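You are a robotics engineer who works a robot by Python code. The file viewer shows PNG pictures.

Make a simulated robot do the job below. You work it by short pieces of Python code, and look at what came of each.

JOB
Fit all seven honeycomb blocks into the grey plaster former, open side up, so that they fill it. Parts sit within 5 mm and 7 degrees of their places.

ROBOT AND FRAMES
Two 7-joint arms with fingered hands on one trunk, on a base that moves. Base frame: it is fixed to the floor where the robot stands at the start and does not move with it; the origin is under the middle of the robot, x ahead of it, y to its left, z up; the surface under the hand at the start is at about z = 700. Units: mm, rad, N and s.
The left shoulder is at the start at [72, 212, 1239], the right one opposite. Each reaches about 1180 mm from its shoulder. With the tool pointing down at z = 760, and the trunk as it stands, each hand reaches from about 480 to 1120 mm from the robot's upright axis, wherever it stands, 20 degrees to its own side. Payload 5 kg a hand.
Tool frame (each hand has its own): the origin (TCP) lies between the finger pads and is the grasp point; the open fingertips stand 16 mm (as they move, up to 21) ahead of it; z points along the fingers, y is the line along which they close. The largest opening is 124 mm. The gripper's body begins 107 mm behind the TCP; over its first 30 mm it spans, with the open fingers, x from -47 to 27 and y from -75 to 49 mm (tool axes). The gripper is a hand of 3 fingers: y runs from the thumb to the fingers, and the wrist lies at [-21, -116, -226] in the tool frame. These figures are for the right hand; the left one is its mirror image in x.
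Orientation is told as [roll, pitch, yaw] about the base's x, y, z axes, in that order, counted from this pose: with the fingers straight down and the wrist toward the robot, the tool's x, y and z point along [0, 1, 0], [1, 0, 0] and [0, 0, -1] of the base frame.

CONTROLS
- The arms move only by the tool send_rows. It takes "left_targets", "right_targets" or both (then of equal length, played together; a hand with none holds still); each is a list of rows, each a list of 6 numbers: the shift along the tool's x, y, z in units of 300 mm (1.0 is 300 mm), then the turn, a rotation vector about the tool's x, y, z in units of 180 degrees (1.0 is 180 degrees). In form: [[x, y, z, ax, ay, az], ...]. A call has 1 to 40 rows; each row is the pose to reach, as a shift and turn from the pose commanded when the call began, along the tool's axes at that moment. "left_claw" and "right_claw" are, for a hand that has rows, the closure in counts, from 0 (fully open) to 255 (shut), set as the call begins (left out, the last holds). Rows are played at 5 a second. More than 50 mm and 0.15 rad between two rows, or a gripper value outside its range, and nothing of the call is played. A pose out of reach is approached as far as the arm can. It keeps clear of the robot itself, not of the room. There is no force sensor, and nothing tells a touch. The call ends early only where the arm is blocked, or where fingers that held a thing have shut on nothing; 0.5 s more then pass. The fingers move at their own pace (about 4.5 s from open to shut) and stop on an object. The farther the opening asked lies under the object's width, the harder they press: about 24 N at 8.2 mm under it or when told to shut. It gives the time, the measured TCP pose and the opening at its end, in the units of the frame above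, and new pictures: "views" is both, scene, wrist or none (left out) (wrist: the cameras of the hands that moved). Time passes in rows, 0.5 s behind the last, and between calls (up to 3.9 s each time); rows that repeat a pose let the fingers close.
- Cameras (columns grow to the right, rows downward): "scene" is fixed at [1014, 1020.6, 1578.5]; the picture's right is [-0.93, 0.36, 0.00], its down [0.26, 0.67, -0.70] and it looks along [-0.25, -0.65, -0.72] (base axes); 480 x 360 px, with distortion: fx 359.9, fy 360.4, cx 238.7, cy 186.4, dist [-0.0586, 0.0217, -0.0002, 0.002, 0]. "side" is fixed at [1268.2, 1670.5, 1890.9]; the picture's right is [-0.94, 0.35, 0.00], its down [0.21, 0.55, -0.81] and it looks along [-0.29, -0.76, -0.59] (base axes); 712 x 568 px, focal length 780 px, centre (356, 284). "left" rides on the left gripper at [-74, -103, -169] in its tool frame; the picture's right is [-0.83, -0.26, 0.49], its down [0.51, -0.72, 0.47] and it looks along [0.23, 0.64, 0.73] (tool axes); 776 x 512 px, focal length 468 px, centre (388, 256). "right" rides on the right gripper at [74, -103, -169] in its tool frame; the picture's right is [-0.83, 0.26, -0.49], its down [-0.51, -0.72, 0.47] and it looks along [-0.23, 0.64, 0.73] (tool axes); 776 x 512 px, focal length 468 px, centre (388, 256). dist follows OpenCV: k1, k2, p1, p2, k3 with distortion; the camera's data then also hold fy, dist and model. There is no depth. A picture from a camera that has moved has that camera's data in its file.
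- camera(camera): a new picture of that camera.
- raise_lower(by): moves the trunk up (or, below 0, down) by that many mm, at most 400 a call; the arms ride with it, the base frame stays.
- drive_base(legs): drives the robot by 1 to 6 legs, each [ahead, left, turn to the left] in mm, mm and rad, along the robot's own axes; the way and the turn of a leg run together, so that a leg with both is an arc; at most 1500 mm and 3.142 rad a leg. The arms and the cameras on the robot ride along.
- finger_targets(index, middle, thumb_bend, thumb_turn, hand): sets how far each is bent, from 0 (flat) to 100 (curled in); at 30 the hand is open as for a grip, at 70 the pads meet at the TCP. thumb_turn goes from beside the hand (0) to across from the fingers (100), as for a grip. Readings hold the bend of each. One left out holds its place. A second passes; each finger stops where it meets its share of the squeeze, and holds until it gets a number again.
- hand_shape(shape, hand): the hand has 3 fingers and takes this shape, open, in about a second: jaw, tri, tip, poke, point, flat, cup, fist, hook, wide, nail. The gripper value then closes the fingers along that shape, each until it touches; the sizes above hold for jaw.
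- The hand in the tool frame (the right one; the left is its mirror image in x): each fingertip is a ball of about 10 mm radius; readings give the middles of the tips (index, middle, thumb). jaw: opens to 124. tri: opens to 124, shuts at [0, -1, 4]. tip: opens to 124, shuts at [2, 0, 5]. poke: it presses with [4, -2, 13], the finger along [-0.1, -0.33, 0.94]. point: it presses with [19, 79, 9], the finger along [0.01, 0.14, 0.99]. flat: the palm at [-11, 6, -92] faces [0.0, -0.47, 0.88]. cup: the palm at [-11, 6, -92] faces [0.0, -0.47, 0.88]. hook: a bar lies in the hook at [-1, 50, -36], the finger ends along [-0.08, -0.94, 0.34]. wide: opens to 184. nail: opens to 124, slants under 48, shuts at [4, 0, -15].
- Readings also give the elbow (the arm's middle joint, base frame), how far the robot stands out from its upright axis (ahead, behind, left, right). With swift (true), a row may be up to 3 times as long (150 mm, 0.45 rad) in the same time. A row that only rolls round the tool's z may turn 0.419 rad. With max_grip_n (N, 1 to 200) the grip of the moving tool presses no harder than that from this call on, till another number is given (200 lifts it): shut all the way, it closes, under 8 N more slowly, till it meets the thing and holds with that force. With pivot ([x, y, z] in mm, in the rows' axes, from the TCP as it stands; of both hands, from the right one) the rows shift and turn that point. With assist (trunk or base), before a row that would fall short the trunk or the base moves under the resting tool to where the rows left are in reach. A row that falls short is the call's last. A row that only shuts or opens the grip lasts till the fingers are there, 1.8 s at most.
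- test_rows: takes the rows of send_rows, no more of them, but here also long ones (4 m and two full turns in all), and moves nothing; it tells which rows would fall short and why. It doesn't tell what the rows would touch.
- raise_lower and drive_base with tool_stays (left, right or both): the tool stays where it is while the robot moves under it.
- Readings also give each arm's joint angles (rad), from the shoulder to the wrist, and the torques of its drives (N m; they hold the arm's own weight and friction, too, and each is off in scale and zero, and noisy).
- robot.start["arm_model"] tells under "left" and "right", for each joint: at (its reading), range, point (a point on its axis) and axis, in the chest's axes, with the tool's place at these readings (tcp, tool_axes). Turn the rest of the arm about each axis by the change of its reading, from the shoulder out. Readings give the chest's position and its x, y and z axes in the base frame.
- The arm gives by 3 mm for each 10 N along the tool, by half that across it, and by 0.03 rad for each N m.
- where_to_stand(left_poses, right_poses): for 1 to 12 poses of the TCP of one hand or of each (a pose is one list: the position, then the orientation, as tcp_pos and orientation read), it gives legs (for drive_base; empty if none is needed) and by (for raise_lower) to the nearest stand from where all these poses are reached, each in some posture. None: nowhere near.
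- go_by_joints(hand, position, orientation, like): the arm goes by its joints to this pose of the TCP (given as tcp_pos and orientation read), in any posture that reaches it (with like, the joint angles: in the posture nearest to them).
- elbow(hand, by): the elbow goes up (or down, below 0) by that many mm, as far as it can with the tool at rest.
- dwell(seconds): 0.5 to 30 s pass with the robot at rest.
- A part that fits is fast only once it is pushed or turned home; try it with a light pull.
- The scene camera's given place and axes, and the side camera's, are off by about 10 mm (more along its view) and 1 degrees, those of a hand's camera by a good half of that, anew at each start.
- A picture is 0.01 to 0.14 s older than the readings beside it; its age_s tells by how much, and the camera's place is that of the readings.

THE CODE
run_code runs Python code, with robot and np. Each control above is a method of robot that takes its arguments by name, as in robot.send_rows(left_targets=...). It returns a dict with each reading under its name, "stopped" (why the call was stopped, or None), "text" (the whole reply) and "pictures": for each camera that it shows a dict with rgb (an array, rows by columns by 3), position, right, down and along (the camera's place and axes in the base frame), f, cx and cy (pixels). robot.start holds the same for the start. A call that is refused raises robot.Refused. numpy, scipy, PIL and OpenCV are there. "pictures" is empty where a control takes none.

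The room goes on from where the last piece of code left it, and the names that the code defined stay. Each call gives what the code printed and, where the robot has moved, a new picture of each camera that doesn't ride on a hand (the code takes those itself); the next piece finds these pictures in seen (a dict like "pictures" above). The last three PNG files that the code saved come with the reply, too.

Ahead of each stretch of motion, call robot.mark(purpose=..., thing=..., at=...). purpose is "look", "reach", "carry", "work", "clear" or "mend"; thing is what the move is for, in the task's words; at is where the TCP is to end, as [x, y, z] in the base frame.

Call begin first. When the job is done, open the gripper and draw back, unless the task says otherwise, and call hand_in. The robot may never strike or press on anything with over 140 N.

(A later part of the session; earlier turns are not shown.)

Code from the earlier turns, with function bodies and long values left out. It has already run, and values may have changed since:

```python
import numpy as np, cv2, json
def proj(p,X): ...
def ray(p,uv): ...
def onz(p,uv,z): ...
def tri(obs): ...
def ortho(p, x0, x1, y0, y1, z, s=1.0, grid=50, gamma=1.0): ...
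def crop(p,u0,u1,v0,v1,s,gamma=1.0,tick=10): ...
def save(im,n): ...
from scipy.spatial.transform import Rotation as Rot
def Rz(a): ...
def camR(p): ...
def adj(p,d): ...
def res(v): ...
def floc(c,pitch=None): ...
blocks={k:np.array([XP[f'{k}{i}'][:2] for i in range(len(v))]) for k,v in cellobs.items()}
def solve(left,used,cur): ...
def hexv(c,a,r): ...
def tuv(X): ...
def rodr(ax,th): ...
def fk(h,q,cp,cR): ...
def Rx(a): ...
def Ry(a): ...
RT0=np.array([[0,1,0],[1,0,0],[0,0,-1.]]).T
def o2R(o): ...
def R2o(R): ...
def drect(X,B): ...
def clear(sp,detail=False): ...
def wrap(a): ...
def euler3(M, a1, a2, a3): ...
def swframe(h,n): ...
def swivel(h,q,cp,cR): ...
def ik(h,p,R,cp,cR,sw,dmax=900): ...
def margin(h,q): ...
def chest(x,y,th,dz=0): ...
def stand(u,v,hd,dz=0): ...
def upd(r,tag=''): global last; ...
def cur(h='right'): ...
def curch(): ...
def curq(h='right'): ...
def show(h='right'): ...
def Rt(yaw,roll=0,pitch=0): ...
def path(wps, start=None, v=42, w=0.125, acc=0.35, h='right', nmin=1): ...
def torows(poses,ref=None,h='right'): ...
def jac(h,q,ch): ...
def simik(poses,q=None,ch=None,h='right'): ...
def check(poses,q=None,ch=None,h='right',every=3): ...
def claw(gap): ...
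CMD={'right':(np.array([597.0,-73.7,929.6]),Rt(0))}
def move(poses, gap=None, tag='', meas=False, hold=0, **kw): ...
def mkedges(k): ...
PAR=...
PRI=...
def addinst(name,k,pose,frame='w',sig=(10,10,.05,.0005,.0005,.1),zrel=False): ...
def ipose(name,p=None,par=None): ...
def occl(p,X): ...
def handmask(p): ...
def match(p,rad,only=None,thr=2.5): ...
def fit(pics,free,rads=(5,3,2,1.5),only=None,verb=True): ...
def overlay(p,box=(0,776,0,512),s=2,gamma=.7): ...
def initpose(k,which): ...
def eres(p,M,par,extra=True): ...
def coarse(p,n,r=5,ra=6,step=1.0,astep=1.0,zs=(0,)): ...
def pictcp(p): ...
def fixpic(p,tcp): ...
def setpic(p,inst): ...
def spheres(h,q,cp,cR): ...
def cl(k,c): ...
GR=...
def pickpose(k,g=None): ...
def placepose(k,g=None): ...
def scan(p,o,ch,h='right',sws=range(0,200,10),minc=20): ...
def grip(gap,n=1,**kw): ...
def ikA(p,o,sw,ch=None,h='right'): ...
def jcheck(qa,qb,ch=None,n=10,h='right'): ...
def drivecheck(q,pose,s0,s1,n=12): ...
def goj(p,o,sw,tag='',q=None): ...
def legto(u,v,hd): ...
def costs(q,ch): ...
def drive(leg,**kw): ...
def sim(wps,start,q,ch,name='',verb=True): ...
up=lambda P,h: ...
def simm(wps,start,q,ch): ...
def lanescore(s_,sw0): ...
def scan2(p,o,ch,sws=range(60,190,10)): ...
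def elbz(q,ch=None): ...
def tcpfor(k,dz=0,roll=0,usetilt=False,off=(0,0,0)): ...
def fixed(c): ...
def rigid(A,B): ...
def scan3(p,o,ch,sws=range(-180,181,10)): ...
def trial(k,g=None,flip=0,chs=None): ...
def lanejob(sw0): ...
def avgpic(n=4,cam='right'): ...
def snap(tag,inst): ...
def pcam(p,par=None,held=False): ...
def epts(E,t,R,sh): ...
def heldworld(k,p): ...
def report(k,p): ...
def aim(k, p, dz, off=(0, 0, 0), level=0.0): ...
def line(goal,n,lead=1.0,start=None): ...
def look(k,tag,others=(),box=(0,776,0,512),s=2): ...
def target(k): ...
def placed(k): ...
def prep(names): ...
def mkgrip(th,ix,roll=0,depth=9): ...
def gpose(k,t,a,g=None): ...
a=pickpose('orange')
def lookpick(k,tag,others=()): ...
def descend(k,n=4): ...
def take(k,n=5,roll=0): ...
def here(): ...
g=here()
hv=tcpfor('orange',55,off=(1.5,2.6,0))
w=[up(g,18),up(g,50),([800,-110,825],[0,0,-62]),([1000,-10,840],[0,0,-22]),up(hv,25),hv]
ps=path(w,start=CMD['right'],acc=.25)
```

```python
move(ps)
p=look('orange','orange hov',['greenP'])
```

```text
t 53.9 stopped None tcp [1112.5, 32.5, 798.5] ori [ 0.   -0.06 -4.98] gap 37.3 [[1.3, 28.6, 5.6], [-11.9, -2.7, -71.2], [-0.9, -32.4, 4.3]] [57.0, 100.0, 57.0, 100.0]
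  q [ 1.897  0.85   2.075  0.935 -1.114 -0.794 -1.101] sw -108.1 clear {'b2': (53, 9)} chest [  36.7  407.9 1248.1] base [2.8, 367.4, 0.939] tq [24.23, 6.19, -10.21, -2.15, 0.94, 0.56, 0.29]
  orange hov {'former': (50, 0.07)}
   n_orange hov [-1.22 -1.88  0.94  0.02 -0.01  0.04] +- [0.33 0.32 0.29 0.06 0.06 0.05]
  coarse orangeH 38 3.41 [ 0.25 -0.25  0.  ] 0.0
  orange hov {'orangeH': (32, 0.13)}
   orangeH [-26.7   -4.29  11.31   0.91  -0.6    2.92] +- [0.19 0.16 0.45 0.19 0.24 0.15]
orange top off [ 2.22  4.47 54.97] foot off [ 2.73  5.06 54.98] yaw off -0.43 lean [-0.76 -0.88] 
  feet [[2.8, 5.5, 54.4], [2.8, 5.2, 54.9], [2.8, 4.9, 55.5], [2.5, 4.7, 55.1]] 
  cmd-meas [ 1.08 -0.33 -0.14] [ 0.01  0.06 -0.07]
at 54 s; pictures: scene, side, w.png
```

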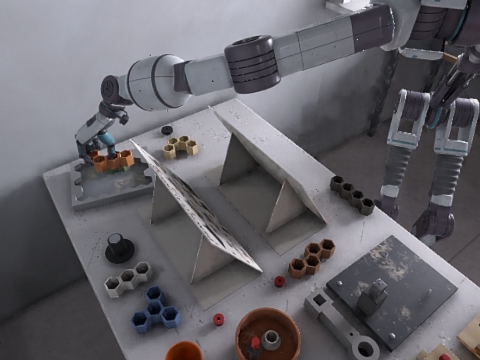

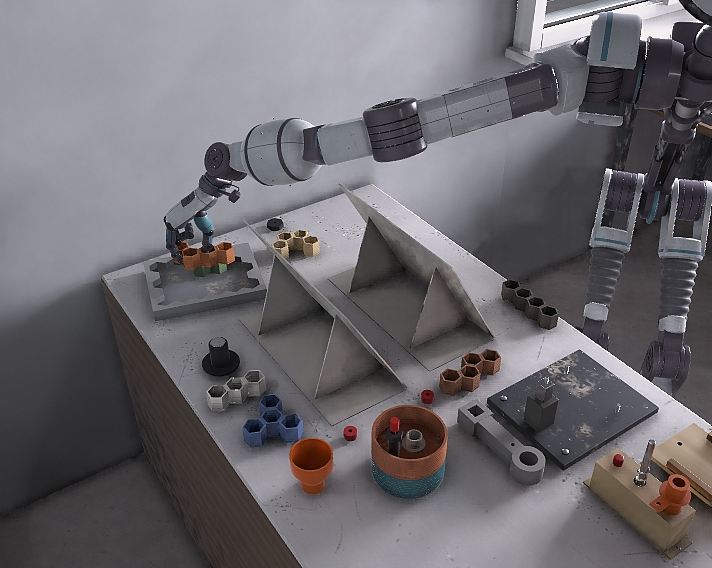

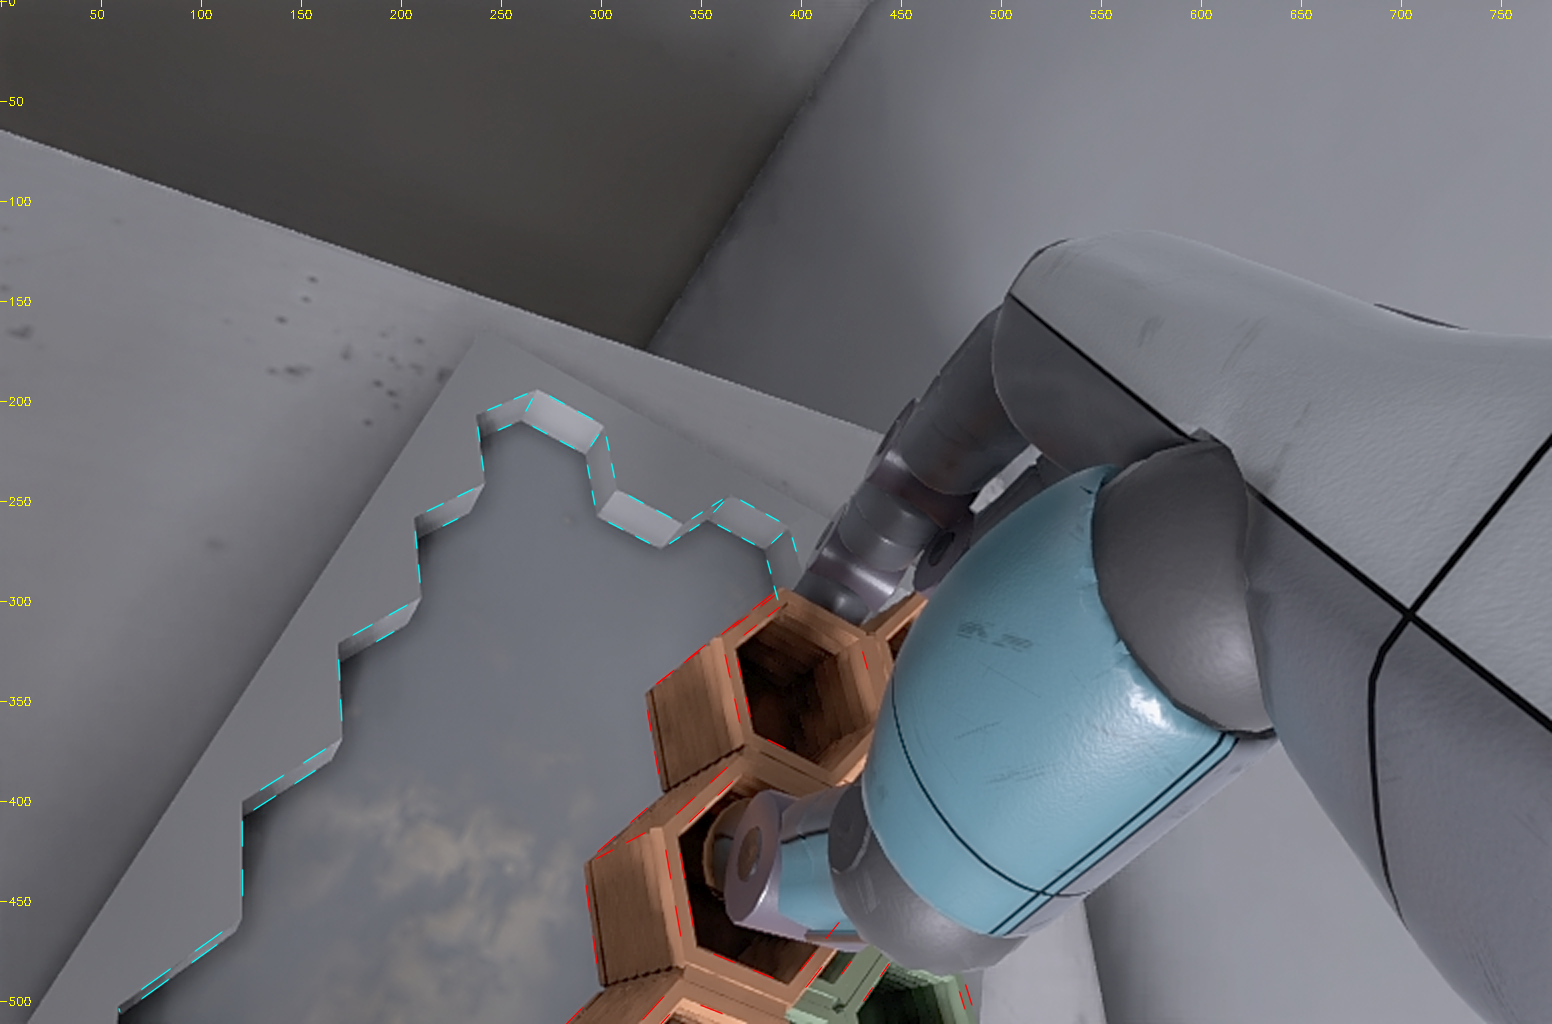

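```python
ps=line(aim('orange',p,8,(1.1,1.9,0),level=.7),5,.6);check(ps,every=9);move(ps)
p=look('orange','orange low',['greenP'])
```

```text
0 [1113.   31.  788.] q [ 1.88  0.85  2.09  0.92 -1.11 -0.79 -1.1 ] sw -108 {'b2': (52, 9)} 
   4 [1112.   29.  751.] q [ 1.79  0.87  2.16  0.86 -1.1  -0.75 -1.09] sw -107 {'b1': (73, 14), 'b2': (53, 9)} 
t 55.3 stopped None tcp [1113.7, 28.5, 749.9] ori [-0.52  0.52 -4.58] gap 37.3 [[1.3, 28.6, 5.6], [-11.9, -2.7, -71.2], [-0.9, -32.4, 4.3]] [57.0, 100.0, 57.0, 100.0]
  q [ 1.789  0.876  2.168  0.846 -1.108 -0.749 -1.089] sw -107.5 clear {'b1': (73, 14), 'b2': (54, 9)} chest [  36.   407.5 1248.3] base [2.8, 367.4, 0.939] tq [23.28, 9.41, -9.77, -2.33, 1.05, 0.48, 0.23]
  orange low {'former': (51, 0.09)}
   n_orange low [-1.66 -0.75 -0.74  0.02  0.    0.  ] +- [0.27 0.27 0.22 0.06 0.06 0.05]
  coarse orangeH 36 3.27 [0. 0. 0.] 0.0
  orange low {'orangeH': (28, 0.1)}
   orangeH [-26.7   -4.23  11.35   1.11  -0.66   3.01] +- [0.19 0.17 0.48 0.24 0.29 0.14]
orange top off [1.58 0.73 7.22] foot off [1.72 1.13 7.22] yaw off 0.09 lean [-0.21 -0.58] 
  feet [[1.7, 1.0, 7.1], [1.7, 1.1, 7.3], [1.7, 1.2, 7.4], [1.8, 1.2, 7.1]] 
  cmd-meas [-1.5   0.99  1.25] [-0.15 -0.03 -0.04]
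at 55 s; pictures: scene, side, w.png
```

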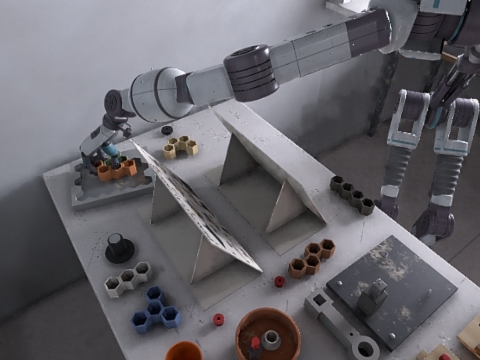

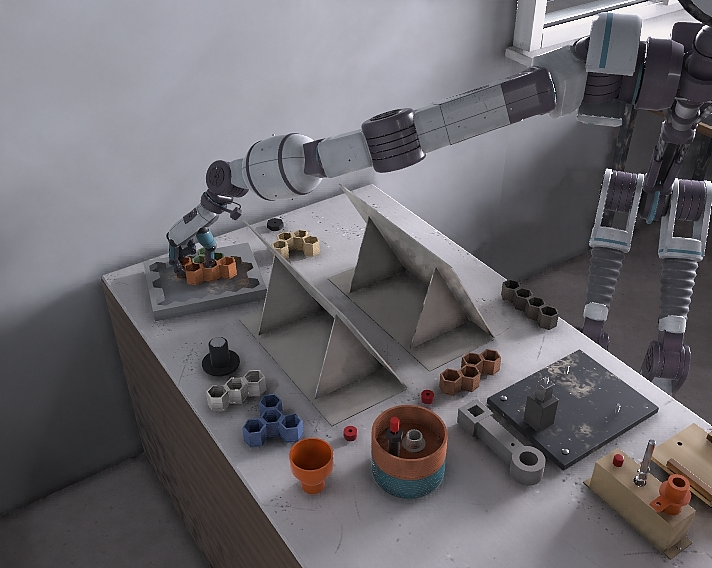

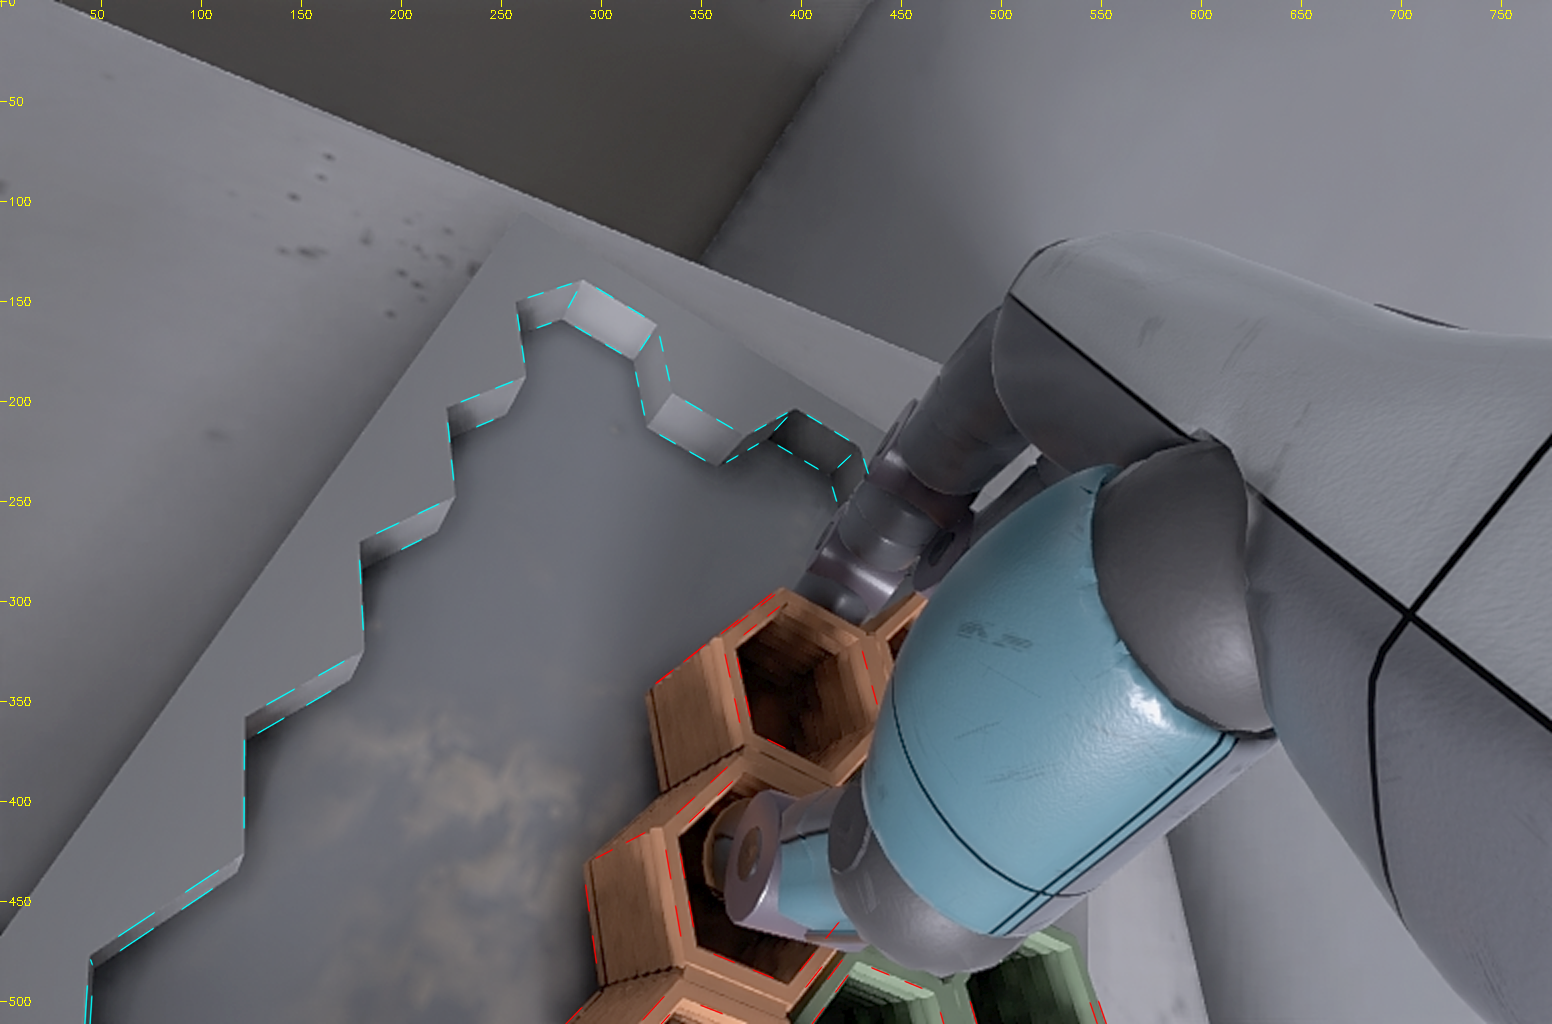

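```python
ps=line(aim('orange',p,-0.3,(0,-0.1,0),level=.5),3,.6);move(ps)
p=look('orange','orange in',['greenP'])
```

```text
t 56.0 stopped None tcp [1111.9, 28.3, 743.3] ori [-0.97  0.63 -4.64] gap 37.3 [[1.3, 28.6, 5.6], [-11.9, -2.7, -71.2], [-0.9, -32.4, 4.3]] [57.0, 100.0, 57.0, 100.0]
  q [ 1.773  0.873  2.176  0.843 -1.103 -0.742 -1.089] sw -107.0 clear {'b1': (68, 14), 'b2': (54, 9)} chest [  36.   407.5 1248.3] base [2.8, 367.4, 0.939] tq [22.97, 10.52, -9.88, -1.9, 0.88, 0.45, 0.17]
  orange in {'former': (50, 0.09)}
   n_orange in [-1.16 -0.44 -0.55  0.04  0.   -0.03] +- [0.27 0.26 0.23 0.06 0.06 0.05]
  coarse orangeH 38 3.15 [0. 0. 0.] 0.0
  orange in {'orangeH': (33, 0.12)}
   orangeH [-26.7   -4.17  11.52   0.87  -0.75   3.05] +- [0.19 0.17 0.46 0.2  0.24 0.14]
orange top off [-0.15  0.09  0.86] foot off [-0.06  0.    0.86] yaw off 0.11 lean [-0.13  0.13] 
  feet [[-0.1, -0.1, 0.7], [-0.1, -0.0, 0.8], [-0.1, 0.1, 0.9], [-0.0, 0.1, 1.0]] 
  cmd-meas [-1.37  0.06  0.28] [ 0.01 -0.07 -0.08]
at 56 s; pictures: scene, side, w.png
```

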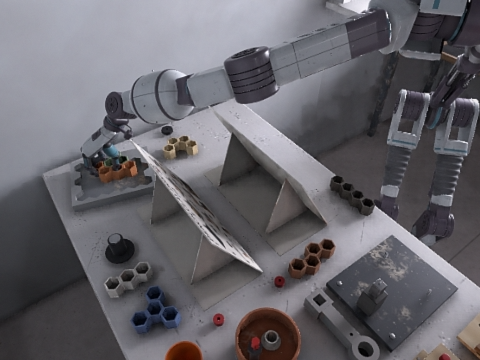

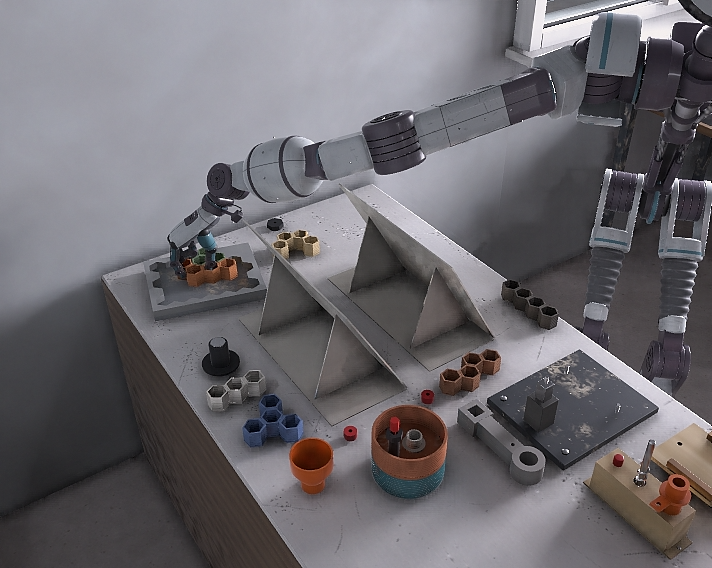

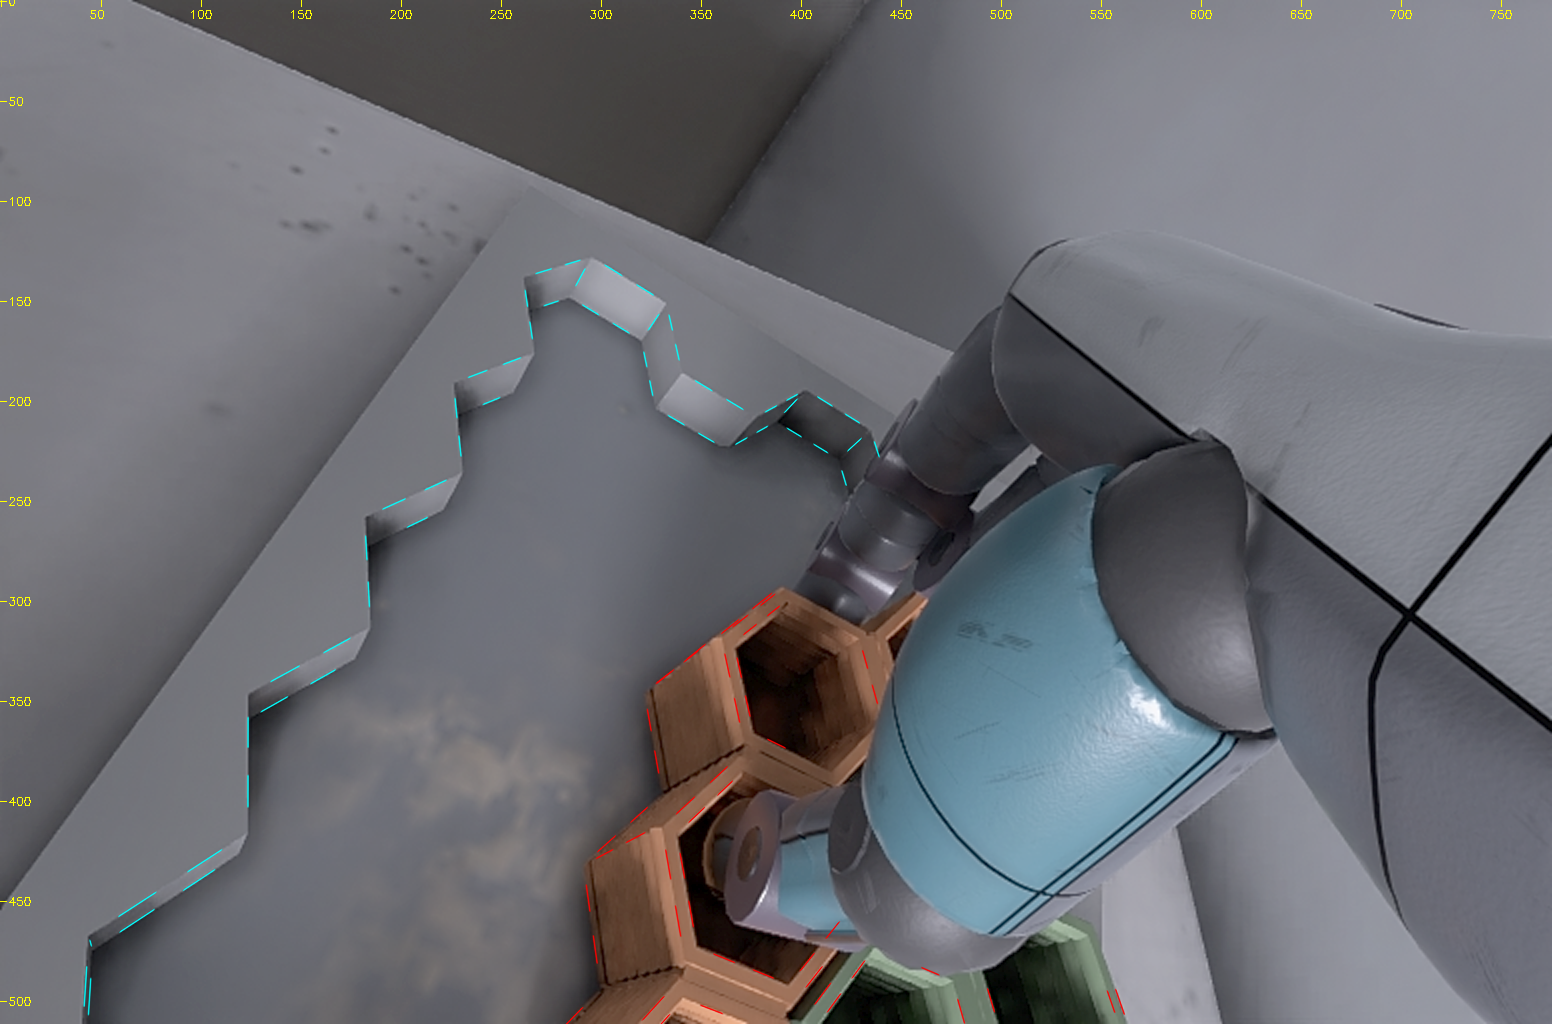

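```python
def release(k,gap,others=()):
    robot.mark(purpose='clear',thing=NAME[k],at=(cur()[0]+[0,0,50]).tolist())
    grip(gap);placed(k);p=snap(k+' rel',[k+'P','former']+list(others));PRI['n_'+k+' rel']=(np.zeros(6),np.array([1,1,1,.0012,.0012,.0012]))
    fit([p],['n_'+k+' rel'],only=['former'],rads=(6,4,2.5,1.5));fit([p],[k+'P'],only=[k+'P'],rads=(3,2,1.5));prep([k]);return p
NAME={k:k+' honeycomb block' for k in blocks};NAME['dark']='dark grey honeycomb block'
p=release('orange',56,['greenP'])
uv_=lambda a,r:r*np.array([np.cos(np.radians(a)),np.sin(np.radians(a))])
cc=lambda c:cl('cream',c)
for nm,g in[('G1',mkgrip(cc(11)+uv_(-30,7.9),cc(17)+uv_(90,7.9))),('G1o',mkgrip(cc(11)+uv_(-30,7.9),cc(17)+uv_(-60,30.3)+uv_(30,4))),('G3',mkgrip(cc(6)+uv_(-90,7.9),cc(17)+uv_(90,7.9))),('G3o',mkgrip(cc(6)+uv_(-90,7.9),cc(17)+uv_(-60,30.3))),('G4',mkgrip(cc(11)+uv_(30,7.9),cc(7)+uv_(-150,7.9)))]:
    for r_ in(0,12,24):
        g['roll']=r_;print(nm);trial('cream',g,0,[curch()])
```

```text
t 57.6 stopped None tcp [1111.6, 28.0, 743.4] ori [-0.97  0.63 -4.64] gap 57.1 [[0.2, 38.1, 5.8], [-12.5, -3.5, -58.2], [-0.5, -39.6, 3.9]] [51.0, 93.0, 51.0, 100.0]
  q [ 1.772  0.874  2.176  0.841 -1.105 -0.742 -1.087] sw -107.0 clear {'b1': (68, 14), 'b2': (54, 9)} chest [  35.8  407.6 1248.3] base [2.8, 367.4, 0.939] tq [21.93, 10.66, -9.32, -2.37, 0.86, 0.41, 0.23]
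  orange rel {'former': (50, 0.1)}
   n_orange rel [-1.15 -0.28 -0.26  0.04 -0.01 -0.04] +- [0.27 0.26 0.24 0.06 0.06 0.05]
  orange rel {'orangeP': (32, 0.17)}
   orangeP [1084.87   27.28  754.56   -0.     -0.05   -1.56] +- [0.15 0.11 0.26 0.1  0.11 0.15]
   placed orange [-0.26 -0.47  0.16] [-0.   -0.05  0.09]
G1
cream  pick     55 r   0 [##o#####+|....    :|oo#######|##oo   o##] 36wall#0     
cream  place   -62 r   0 [   : ++++|+-.......|........-|-++:+++++ ] 22b2#9       
G1
cream  pick     55 r  12 [.........|..       |..-----..|....    ..] 0wall#0      
cream  place   -62 r  12 [:  ::++++|-........|.......-+|+++ +++++:] 29b2#9       
G1
cream  pick     55 r  24 [.        |..       | ........|....    ..] -33wall#0    
cream  place   -62 r  24 [oooo::+-.|.........|.....-+++|###o##o  o] 46b1#12      
G1o
cream  pick     55 r   0 [##o####+-|....   .-|:########|###o   o##] 48wall#0     
cream  place   -62 r   0 [     ####|#+.......|.......--|++#o##### ] 40b2#9       
G1o
cream  pick     55 r  12 [- -------|-..      |---------|----    --] 12wall#0     
cream  place   -62 r  12 [oo oo###+|-........|......-++|+##o#####o] 45b2#9       
G1o
cream  pick     55 r  24 [        .|..       | ........|....    . ] -21wall#0    
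cream  place   -62 r  24 [ooooo:+-.|.........|.....-+##|###o##o  o] 58b1#12      
G3
cream  pick     25 r   0 [## ####+.|.......-+|#########|##o # ####] 84tabl#6     
cream  place   -92 r   0 [...   ...|.........|.........|..........] -13b2#0      
G3
cream  pick     25 r  12 [## #####-|.......-:|#########|##oo  o###] 41wall#0     
cream  place   -92 r  12 [-- -  ---|--.......|.........|.---------] 7b2#0        
G3
cream  pick     25 r  24 [.. ......|...    ..|.........|....   ...] -3wall#0     
cream  place   -92 r  24 [    ::+++|-........|.........|...-:     ] 21b2#9       
G3o
cream  pick     34 r   0 [## ####+.|........-|+########|##o o o###] 81wall#0     
cream  place   -82 r   0 [--    ---|--.......|.........|----------] 10b2#0       
G3o
cream  pick     34 r  12 [##o####+-|.......-:|o########|##oo   ###] 37wall#0     
cream  place   -82 r  12 [+  : :+++|+-.......|.........|--+:++++++] 33b2#0       
G3o
cream  pick     34 r  24 [.........|...     .|.........|....   ...] -5wall#0     
cream  place   -82 r  24 [   ooo#++|-........|.........|.--::o    ] 37b2#9       
G4
cream  pick    145 r   0 [     ooo:|-        |        o|o###ooo   ] 38wall#9     
cream  place    28 r   0 [oooooo##+|+-.......|...+#####|###oo  ##o] 96tabl#6     
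G4
cream  pick    145 r  12 [         |         |         |ooo##ooo  ] 64wall#9     
cream  place    28 r  12 [###  oo#+|+........|.-+######|###o   o##] 78wall#0     
G4
cream  pick    145 r  24 [         |         |         |  oo##o   ] 77b1#14      
cream  place    28 r  24 [        :|+-......-|+###+++++|++:    :: ] 35wall#0
at 58 s; pictures: scene, side
```

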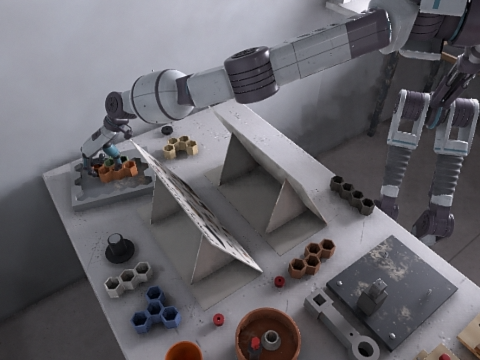

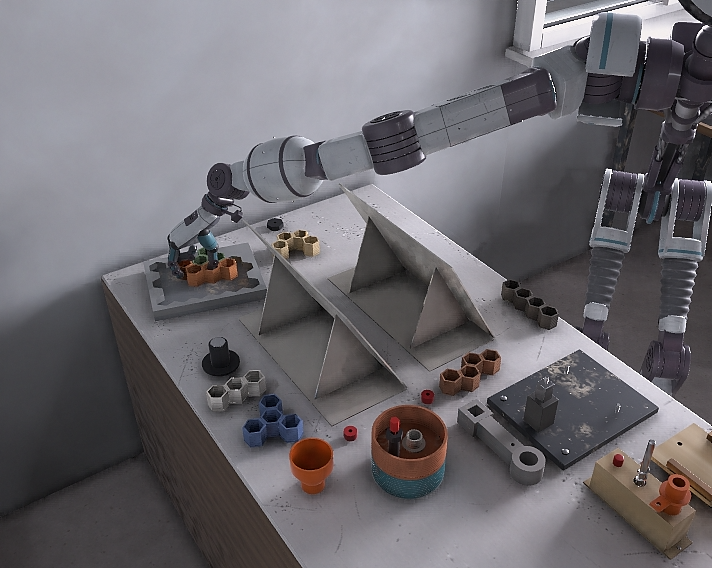

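```python
GR['cream']=mkgrip(cc(11)+uv_(-60,6.85)+uv_(30,3),cc(17)+uv_(120,6.85)+uv_(30,3));print(GR['cream'])
a=pickpose('cream');g=here()
w=[up(g,20),up(g,48),([960,0,825],[0,0,25]),up(a,72),up(a,50)]
st_,q=sim(w,CMD['right'],curq(),curch(),'to cream');st_,q=sim([a],st_,q,curch(),'down');ps=path(w,start=CMD['right']);print(np.array([x[0] for x in ps]).round(0).tolist())
g3=placepose('cream')
w3=[up(a,18),up(a,55),([950,-40,835],[0,0,-20]),up(g3,80),up(g3,55)]
s2,q2=sim(w3,st_,q,curch(),'carry');sim([g3],s2,q2,curch(),'down');check(path(w3,start=st_),q,every=2);
```

```text
{'mid': array([-13.193, -25.852]), 'yaw': np.float64(-60.00000000000001), 'roll': 0, 'w': np.float64(8.41084378036555), 'depth': 9}
to cream      n=12 sw -110..-105->-106 j2 0.83..0.96 j4min 0.88 marg j6:0.36 dq 0.24 {'b2': (52, 9, 'r0'), 'wall': (35, 0, 'r10')} [ 1.89  0.96  2.1   1.31 -1.12 -1.62 -2.39] 
down          n=3 sw -109..-107->-109 j2 0.97..0.99 j4min 1.24 marg j3:0.33 dq 0.06 {'b1': (37, 15, 'r2'), 'wall': (35, 0, 'r0')} [ 1.81  0.99  2.23  1.24 -1.12 -1.55 -2.41] 
[[1111.0, 28.0, 761.0], [1109.0, 28.0, 795.0], [1074.0, 22.0, 812.0], [1038.0, 16.0, 819.0], [1003.0, 9.0, 823.0], [971.0, 2.0, 825.0], [944.0, -4.0, 825.0], [921.0, -11.0, 823.0], [900.0, -17.0, 821.0], [879.0, -24.0, 816.0], [865.0, -28.0, 801.0], [865.0, -28.0, 783.0]]
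carry         n=20 sw -118..-106->-109 j2 0.58..0.98 j4min 1.27 marg j6:0.38 dq 0.37 {'b1': (47, 14, 'r0'), 'wall': (35, 0, 'r0'), 'b2': (19, 9, 'r19')} [ 2.    0.59  2.02  1.36 -1.72 -0.5   0.14] 
down          n=3 sw -108..-108->-108 j2 0.59..0.60 j4min 1.29 marg j3:0.46 dq 0.04 {'b2': (16, 9, 'r0')} [ 1.91  0.6   2.1   1.29 -1.7  -0.47  0.18] 
   1 [865. -28. 787.] q [ 1.9   0.96  2.08  1.32 -1.13 -1.63 -2.39] sw -106 {'b1': (66, 14), 'wall': (35, 0)} 
   3 [880. -31. 816.] q [ 1.98  0.92  2.01  1.4  -1.06 -1.55 -2.22] sw -106 {'b1': (83, 14), 'wall': (48, 0)} 
   5 [896. -34. 825.] q [ 2.03  0.89  1.98  1.45 -0.99 -1.43 -2.05] sw -108 {'b1': (88, 14), 'wall': (66, 0)} 
   7 [912. -37. 830.] q [ 2.07  0.85  1.97  1.5  -0.94 -1.28 -1.87] sw -109 {'b1': (87, 13), 'wall': (87, 0)} 
   9 [928. -39. 833.] q [ 2.09  0.8   1.97  1.52 -0.91 -1.11 -1.68] sw -110 {'b1': (86, 9)} 
   11 [944. -40. 835.] q [ 2.11  0.76  1.97  1.53 -0.92 -0.93 -1.45] sw -111 {'b1': (89, 13)} 
   13 [960. -35. 835.] q [ 2.13  0.72  1.98  1.51 -1.   -0.73 -1.18] sw -113 {} 
   15 [976. -16. 834.] q [ 2.18  0.68  2.01  1.48 -1.22 -0.51 -0.79] sw -117 {'b2': (83, 9)} 
   17 [992.  10. 831.] q [ 2.11  0.61  2.01  1.42 -1.63 -0.46 -0.11] sw -114 {'b2': (42, 9)} 
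   19 [997.  20. 800.] q [ 2.    0.59  2.02  1.36 -1.72 -0.5   0.14] sw -109 {'b2': (19, 9)}
at 58 s; pictures: none, as the robot has not moved
```

```python
robot.mark(purpose='reach',thing=NAME['cream'],at=a[0].tolist())
move(ps,gap=22)
p=lookpick('cream','over cream',['former','orangeP','greenP'])
```

```text
t 60.5 stopped None tcp [865.1, -27.7, 783.3] ori [ 0.11 -0.11 54.72] gap 23.4 [[2.1, 20.9, 4.8], [-12.5, -3.7, -56.4], [-0.7, -22.3, 3.0]] [62.0, 93.0, 62.0, 100.0]
  q [ 1.892  0.958  2.098  1.311 -1.122 -1.627 -2.389] sw -106.1 clear {'b1': (62, 14), 'wall': (36, 0)} chest [  35.3  407.1 1247.9] base [2.8, 367.4, 0.939] tq [14.3, 5.05, -11.37, 0.26, 0.62, -0.88, 0.21]
  coarse cream0 94 4.05 [-0.5 -4.   0. ] 0.0
  over cream {'cream0': (89, 0.28)}
   cream0 [832.93 -31.88   0.04  -0.     0.   114.72] +- [0.05 0.05 0.05 0.03 0.03 0.07]
   moved [-0.589 -4.1    0.042 -0.    -0.    -0.001]
at 60 s; pictures: scene, side, w.png
```

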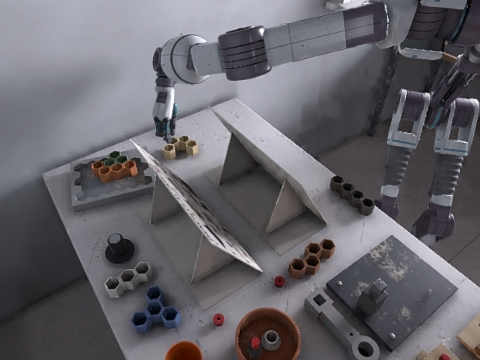

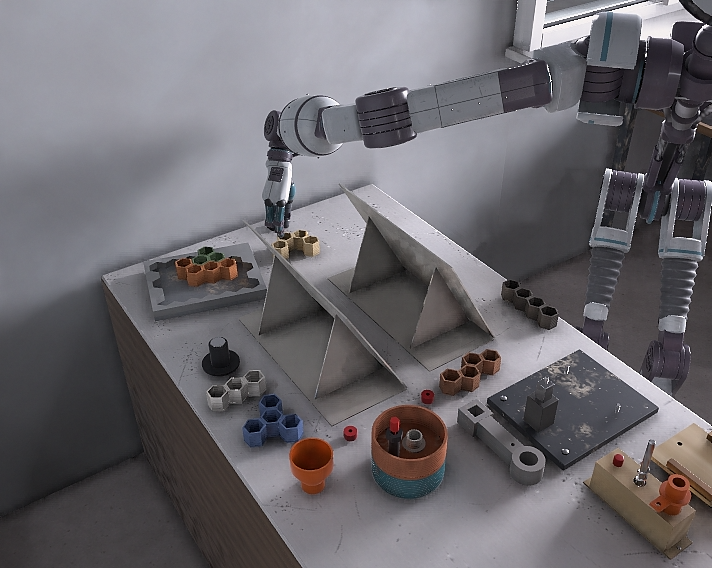

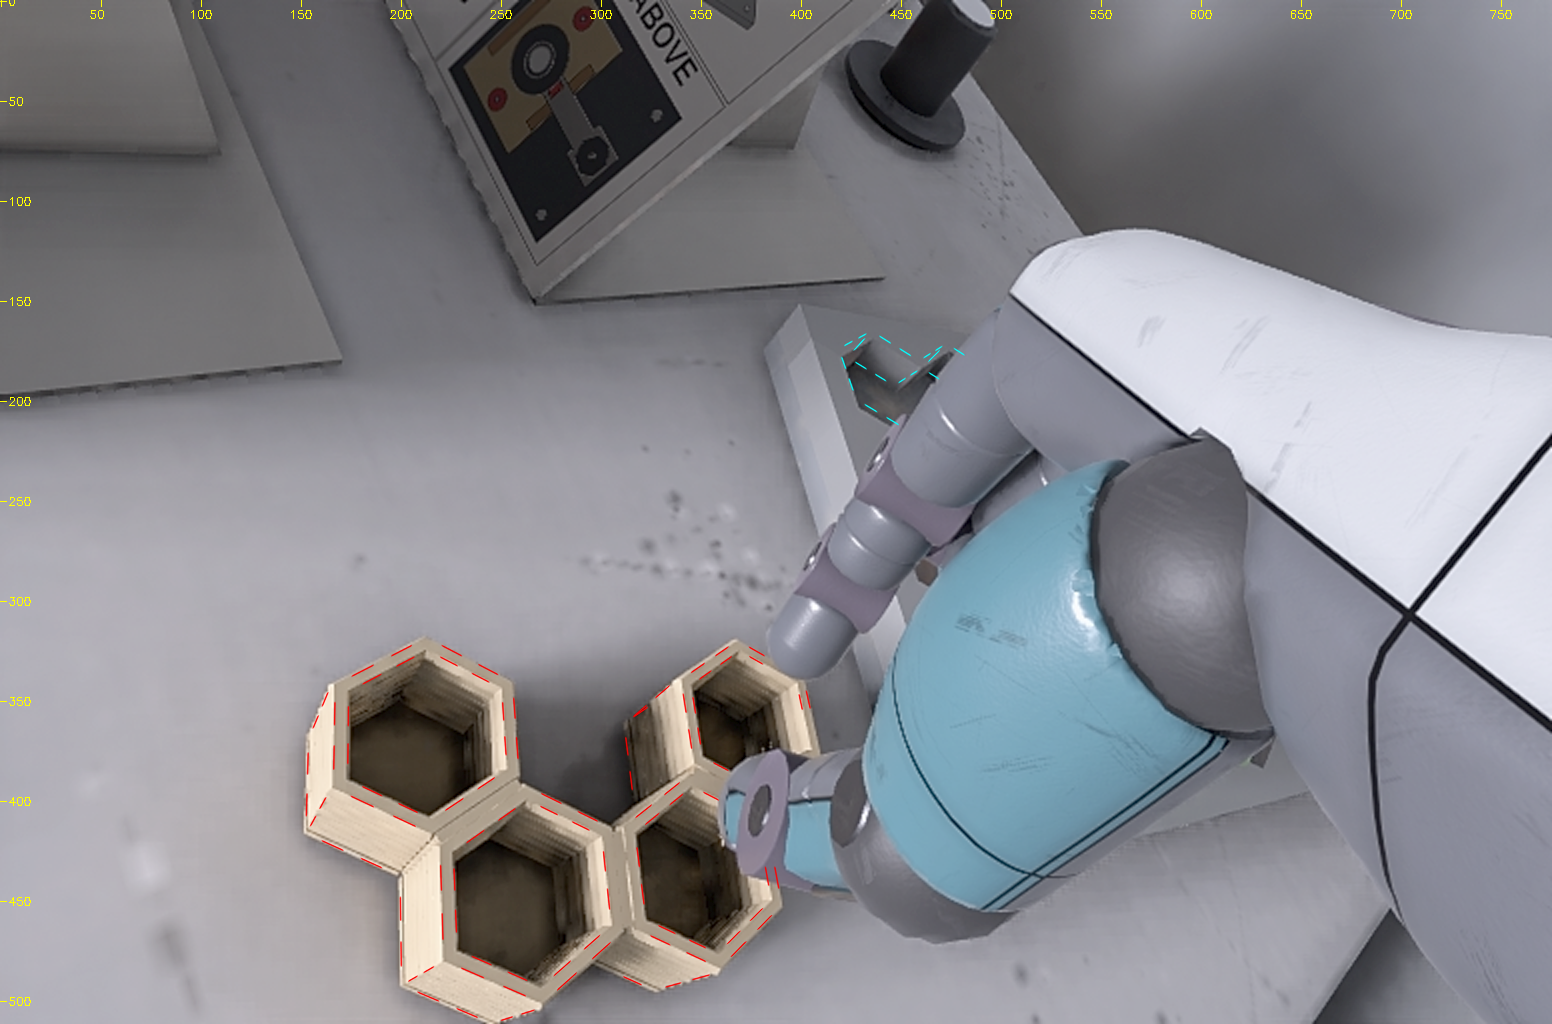

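```python
PRI['cream0']=(PAR['cream0'].copy(),np.array([5,5,3,.003,.003,.05]));fit([p],['cream0'],only=['cream0'],rads=(2.5,2,1.5))
GR['cream']=mkgrip(cc(11)+uv_(-60,6.85)+uv_(30,2.5),cc(17)+uv_(120,6.85)+uv_(30,2.5));GR['cream']['yaw']-=8;GR['cream']['tx']=2.6;GR['cream']['ty']=-1.5
def gpose(k,t,a,g=None):
    g=g or GR[k]
    if not isinstance(g,dict): g=dict(mid=g[0],yaw=g[1],roll=g[2],depth=9)
    o=np.array([g['roll'],0,np.degrees(a)+g['yaw']]);R=o2R(np.radians(o))
    return np.r_[t[:2]+Rz(a)[:2,:2]@g['mid'],t[2]-g['depth']-4]-R@[g.get('tx',1.8),g.get('ty',-2.0),4],o
print(pickpose('cream'));descend('cream')
p=snap('at cream',['cream0']);fit([p],['cream0'],rads=(5,3,2,1.5));save(overlay(p,(150,560,200,512),3),'w.png')
```

```text
over cream {'cream0': (88, 0.17)}
   cream0 [832.54 -32.05   1.14  -0.05   0.17 114.77] +- [0.07 0.05 0.2  0.12 0.11 0.07]
(array([864.874, -34.172, 734.321]), array([ 0.  ,  0.  , 46.77]))
   0 [865. -31. 769.] q [ 1.89  0.96  2.13  1.32 -1.1  -1.58 -2.36] sw -107 {'b1': (55, 14), 'wall': (38, 0)} 
   3 [865. -34. 734.] q [ 1.84  0.98  2.22  1.3  -1.08 -1.5  -2.34] sw -109 {'b1': (38, 14), 'wall': (40, 0), 'table': (85, 6)} 
t 61.7 stopped None tcp [865.1, -33.8, 734.8] ori [-0.17 -0.06 46.75] gap 20.5 [[2.0, 20.2, 5.2], [-12.5, -3.7, -56.4], [0.4, -21.5, 3.7]] [63.0, 93.0, 64.0, 100.0]
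  q [ 1.848  0.984  2.222  1.299 -1.075 -1.496 -2.34 ] sw -109.7 clear {'b1': (39, 14), 'wall': (40, 0), 'table': (86, 6)} chest [  35.5  407.1 1247.7] base [2.7, 367.4, 0.939] tq [12.31, 7.12, -10.01, -0.37, 0.47, -0.53, 0.25]
  at cream {'cream0': (49, 0.34)}
   cream0 [832.53 -31.52   2.65   0.08   0.18 115.75] +- [0.14 0.07 0.32 0.13 0.13 0.08]
at 62 s; pictures: scene, side, w.png
```

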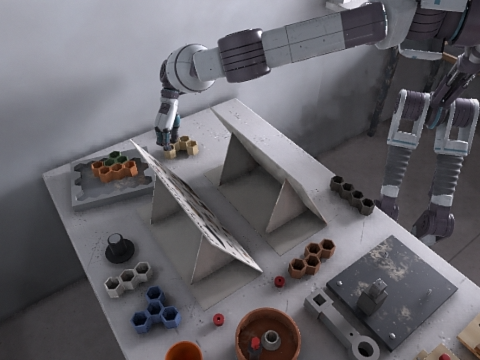

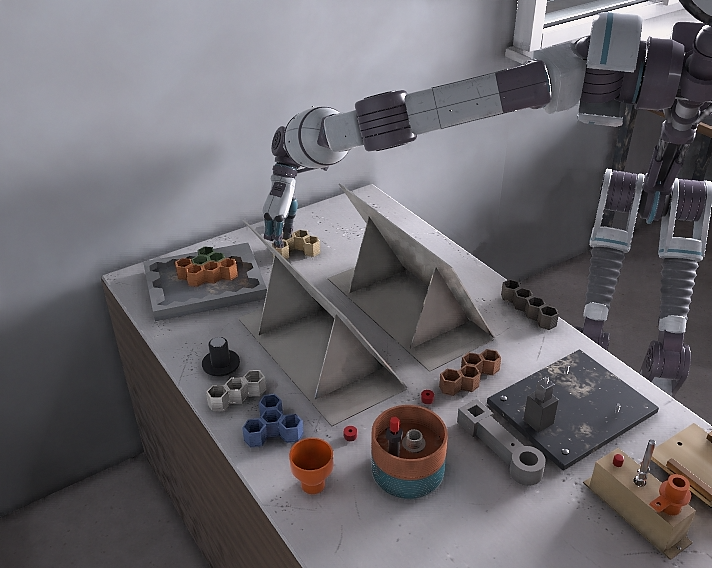

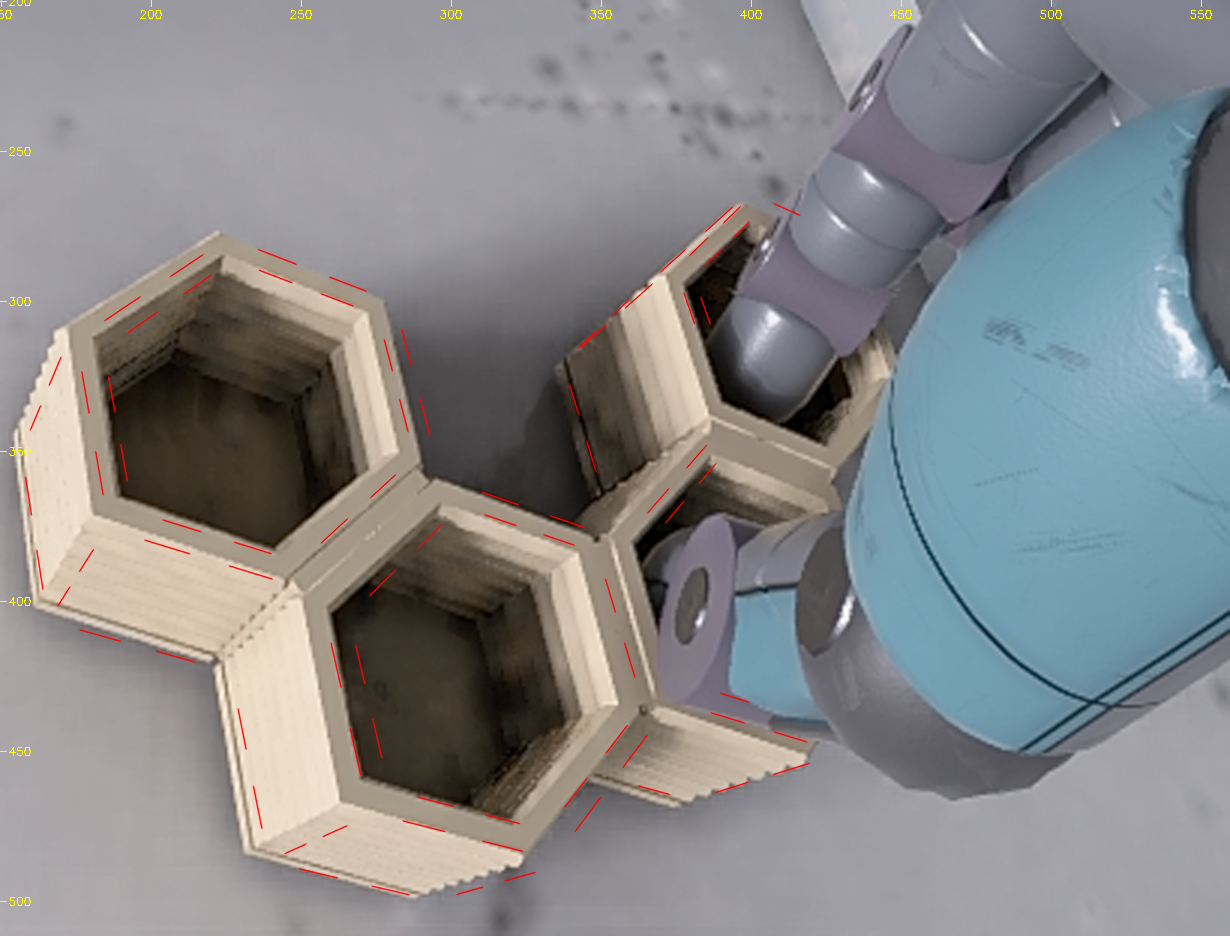

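```python
PAR['cream0']=np.array([832.5,-32,1.1,0,0,np.radians(114.77)]);PRI['cream0']=(PAR['cream0'].copy(),np.array([5,5,2,.02,.02,.1]))
coarse(p,'cream0',5,6,.5,.5);fit([p],['cream0'],rads=(2.5,2,1.5))
if np.abs(PAR['cream0'][3:5]).max()<.02: p=take('cream')
save(overlay(p,(150,560,200,512),3),'w.png')
```

```text
coarse cream0 83 3.83 [-1.5  1.5  0. ] -0.5
  at cream {'cream0': (80, 0.11)}
   cream0 [831.47 -30.51   0.1   -0.     0.3  114.12] +- [0.07 0.04 0.18 0.13 0.11 0.06]
t 63.6 stopped None tcp [864.2, -34.6, 734.2] ori [-0.17 -0.06 46.75] gap 5.9 [[2.9, 11.7, 4.3], [-12.8, -4.2, -69.0], [-0.3, -12.7, 3.0]] [68.0, 100.0, 69.0, 100.0]
  q [ 1.847  0.984  2.224  1.299 -1.075 -1.494 -2.342] sw -109.7 clear {'b1': (37, 14), 'wall': (41, 0), 'table': (84, 6)} chest [  35.4  407.7 1247.1] base [2.8, 367.4, 0.939] tq [12.77, 8.18, -11.14, -0.34, 0.74, -0.91, 0.24]
  coarse creamH 85 3.81 [-1.  -0.5  0. ] 0.0
  cream shut {'creamH': (79, 0.11)}
   creamH [-20.66  26.46   9.58  -0.12   0.51  67.83] +- [0.07 0.05 0.16 0.13 0.12 0.06]
at 64 s; pictures: scene, side, w.png
```

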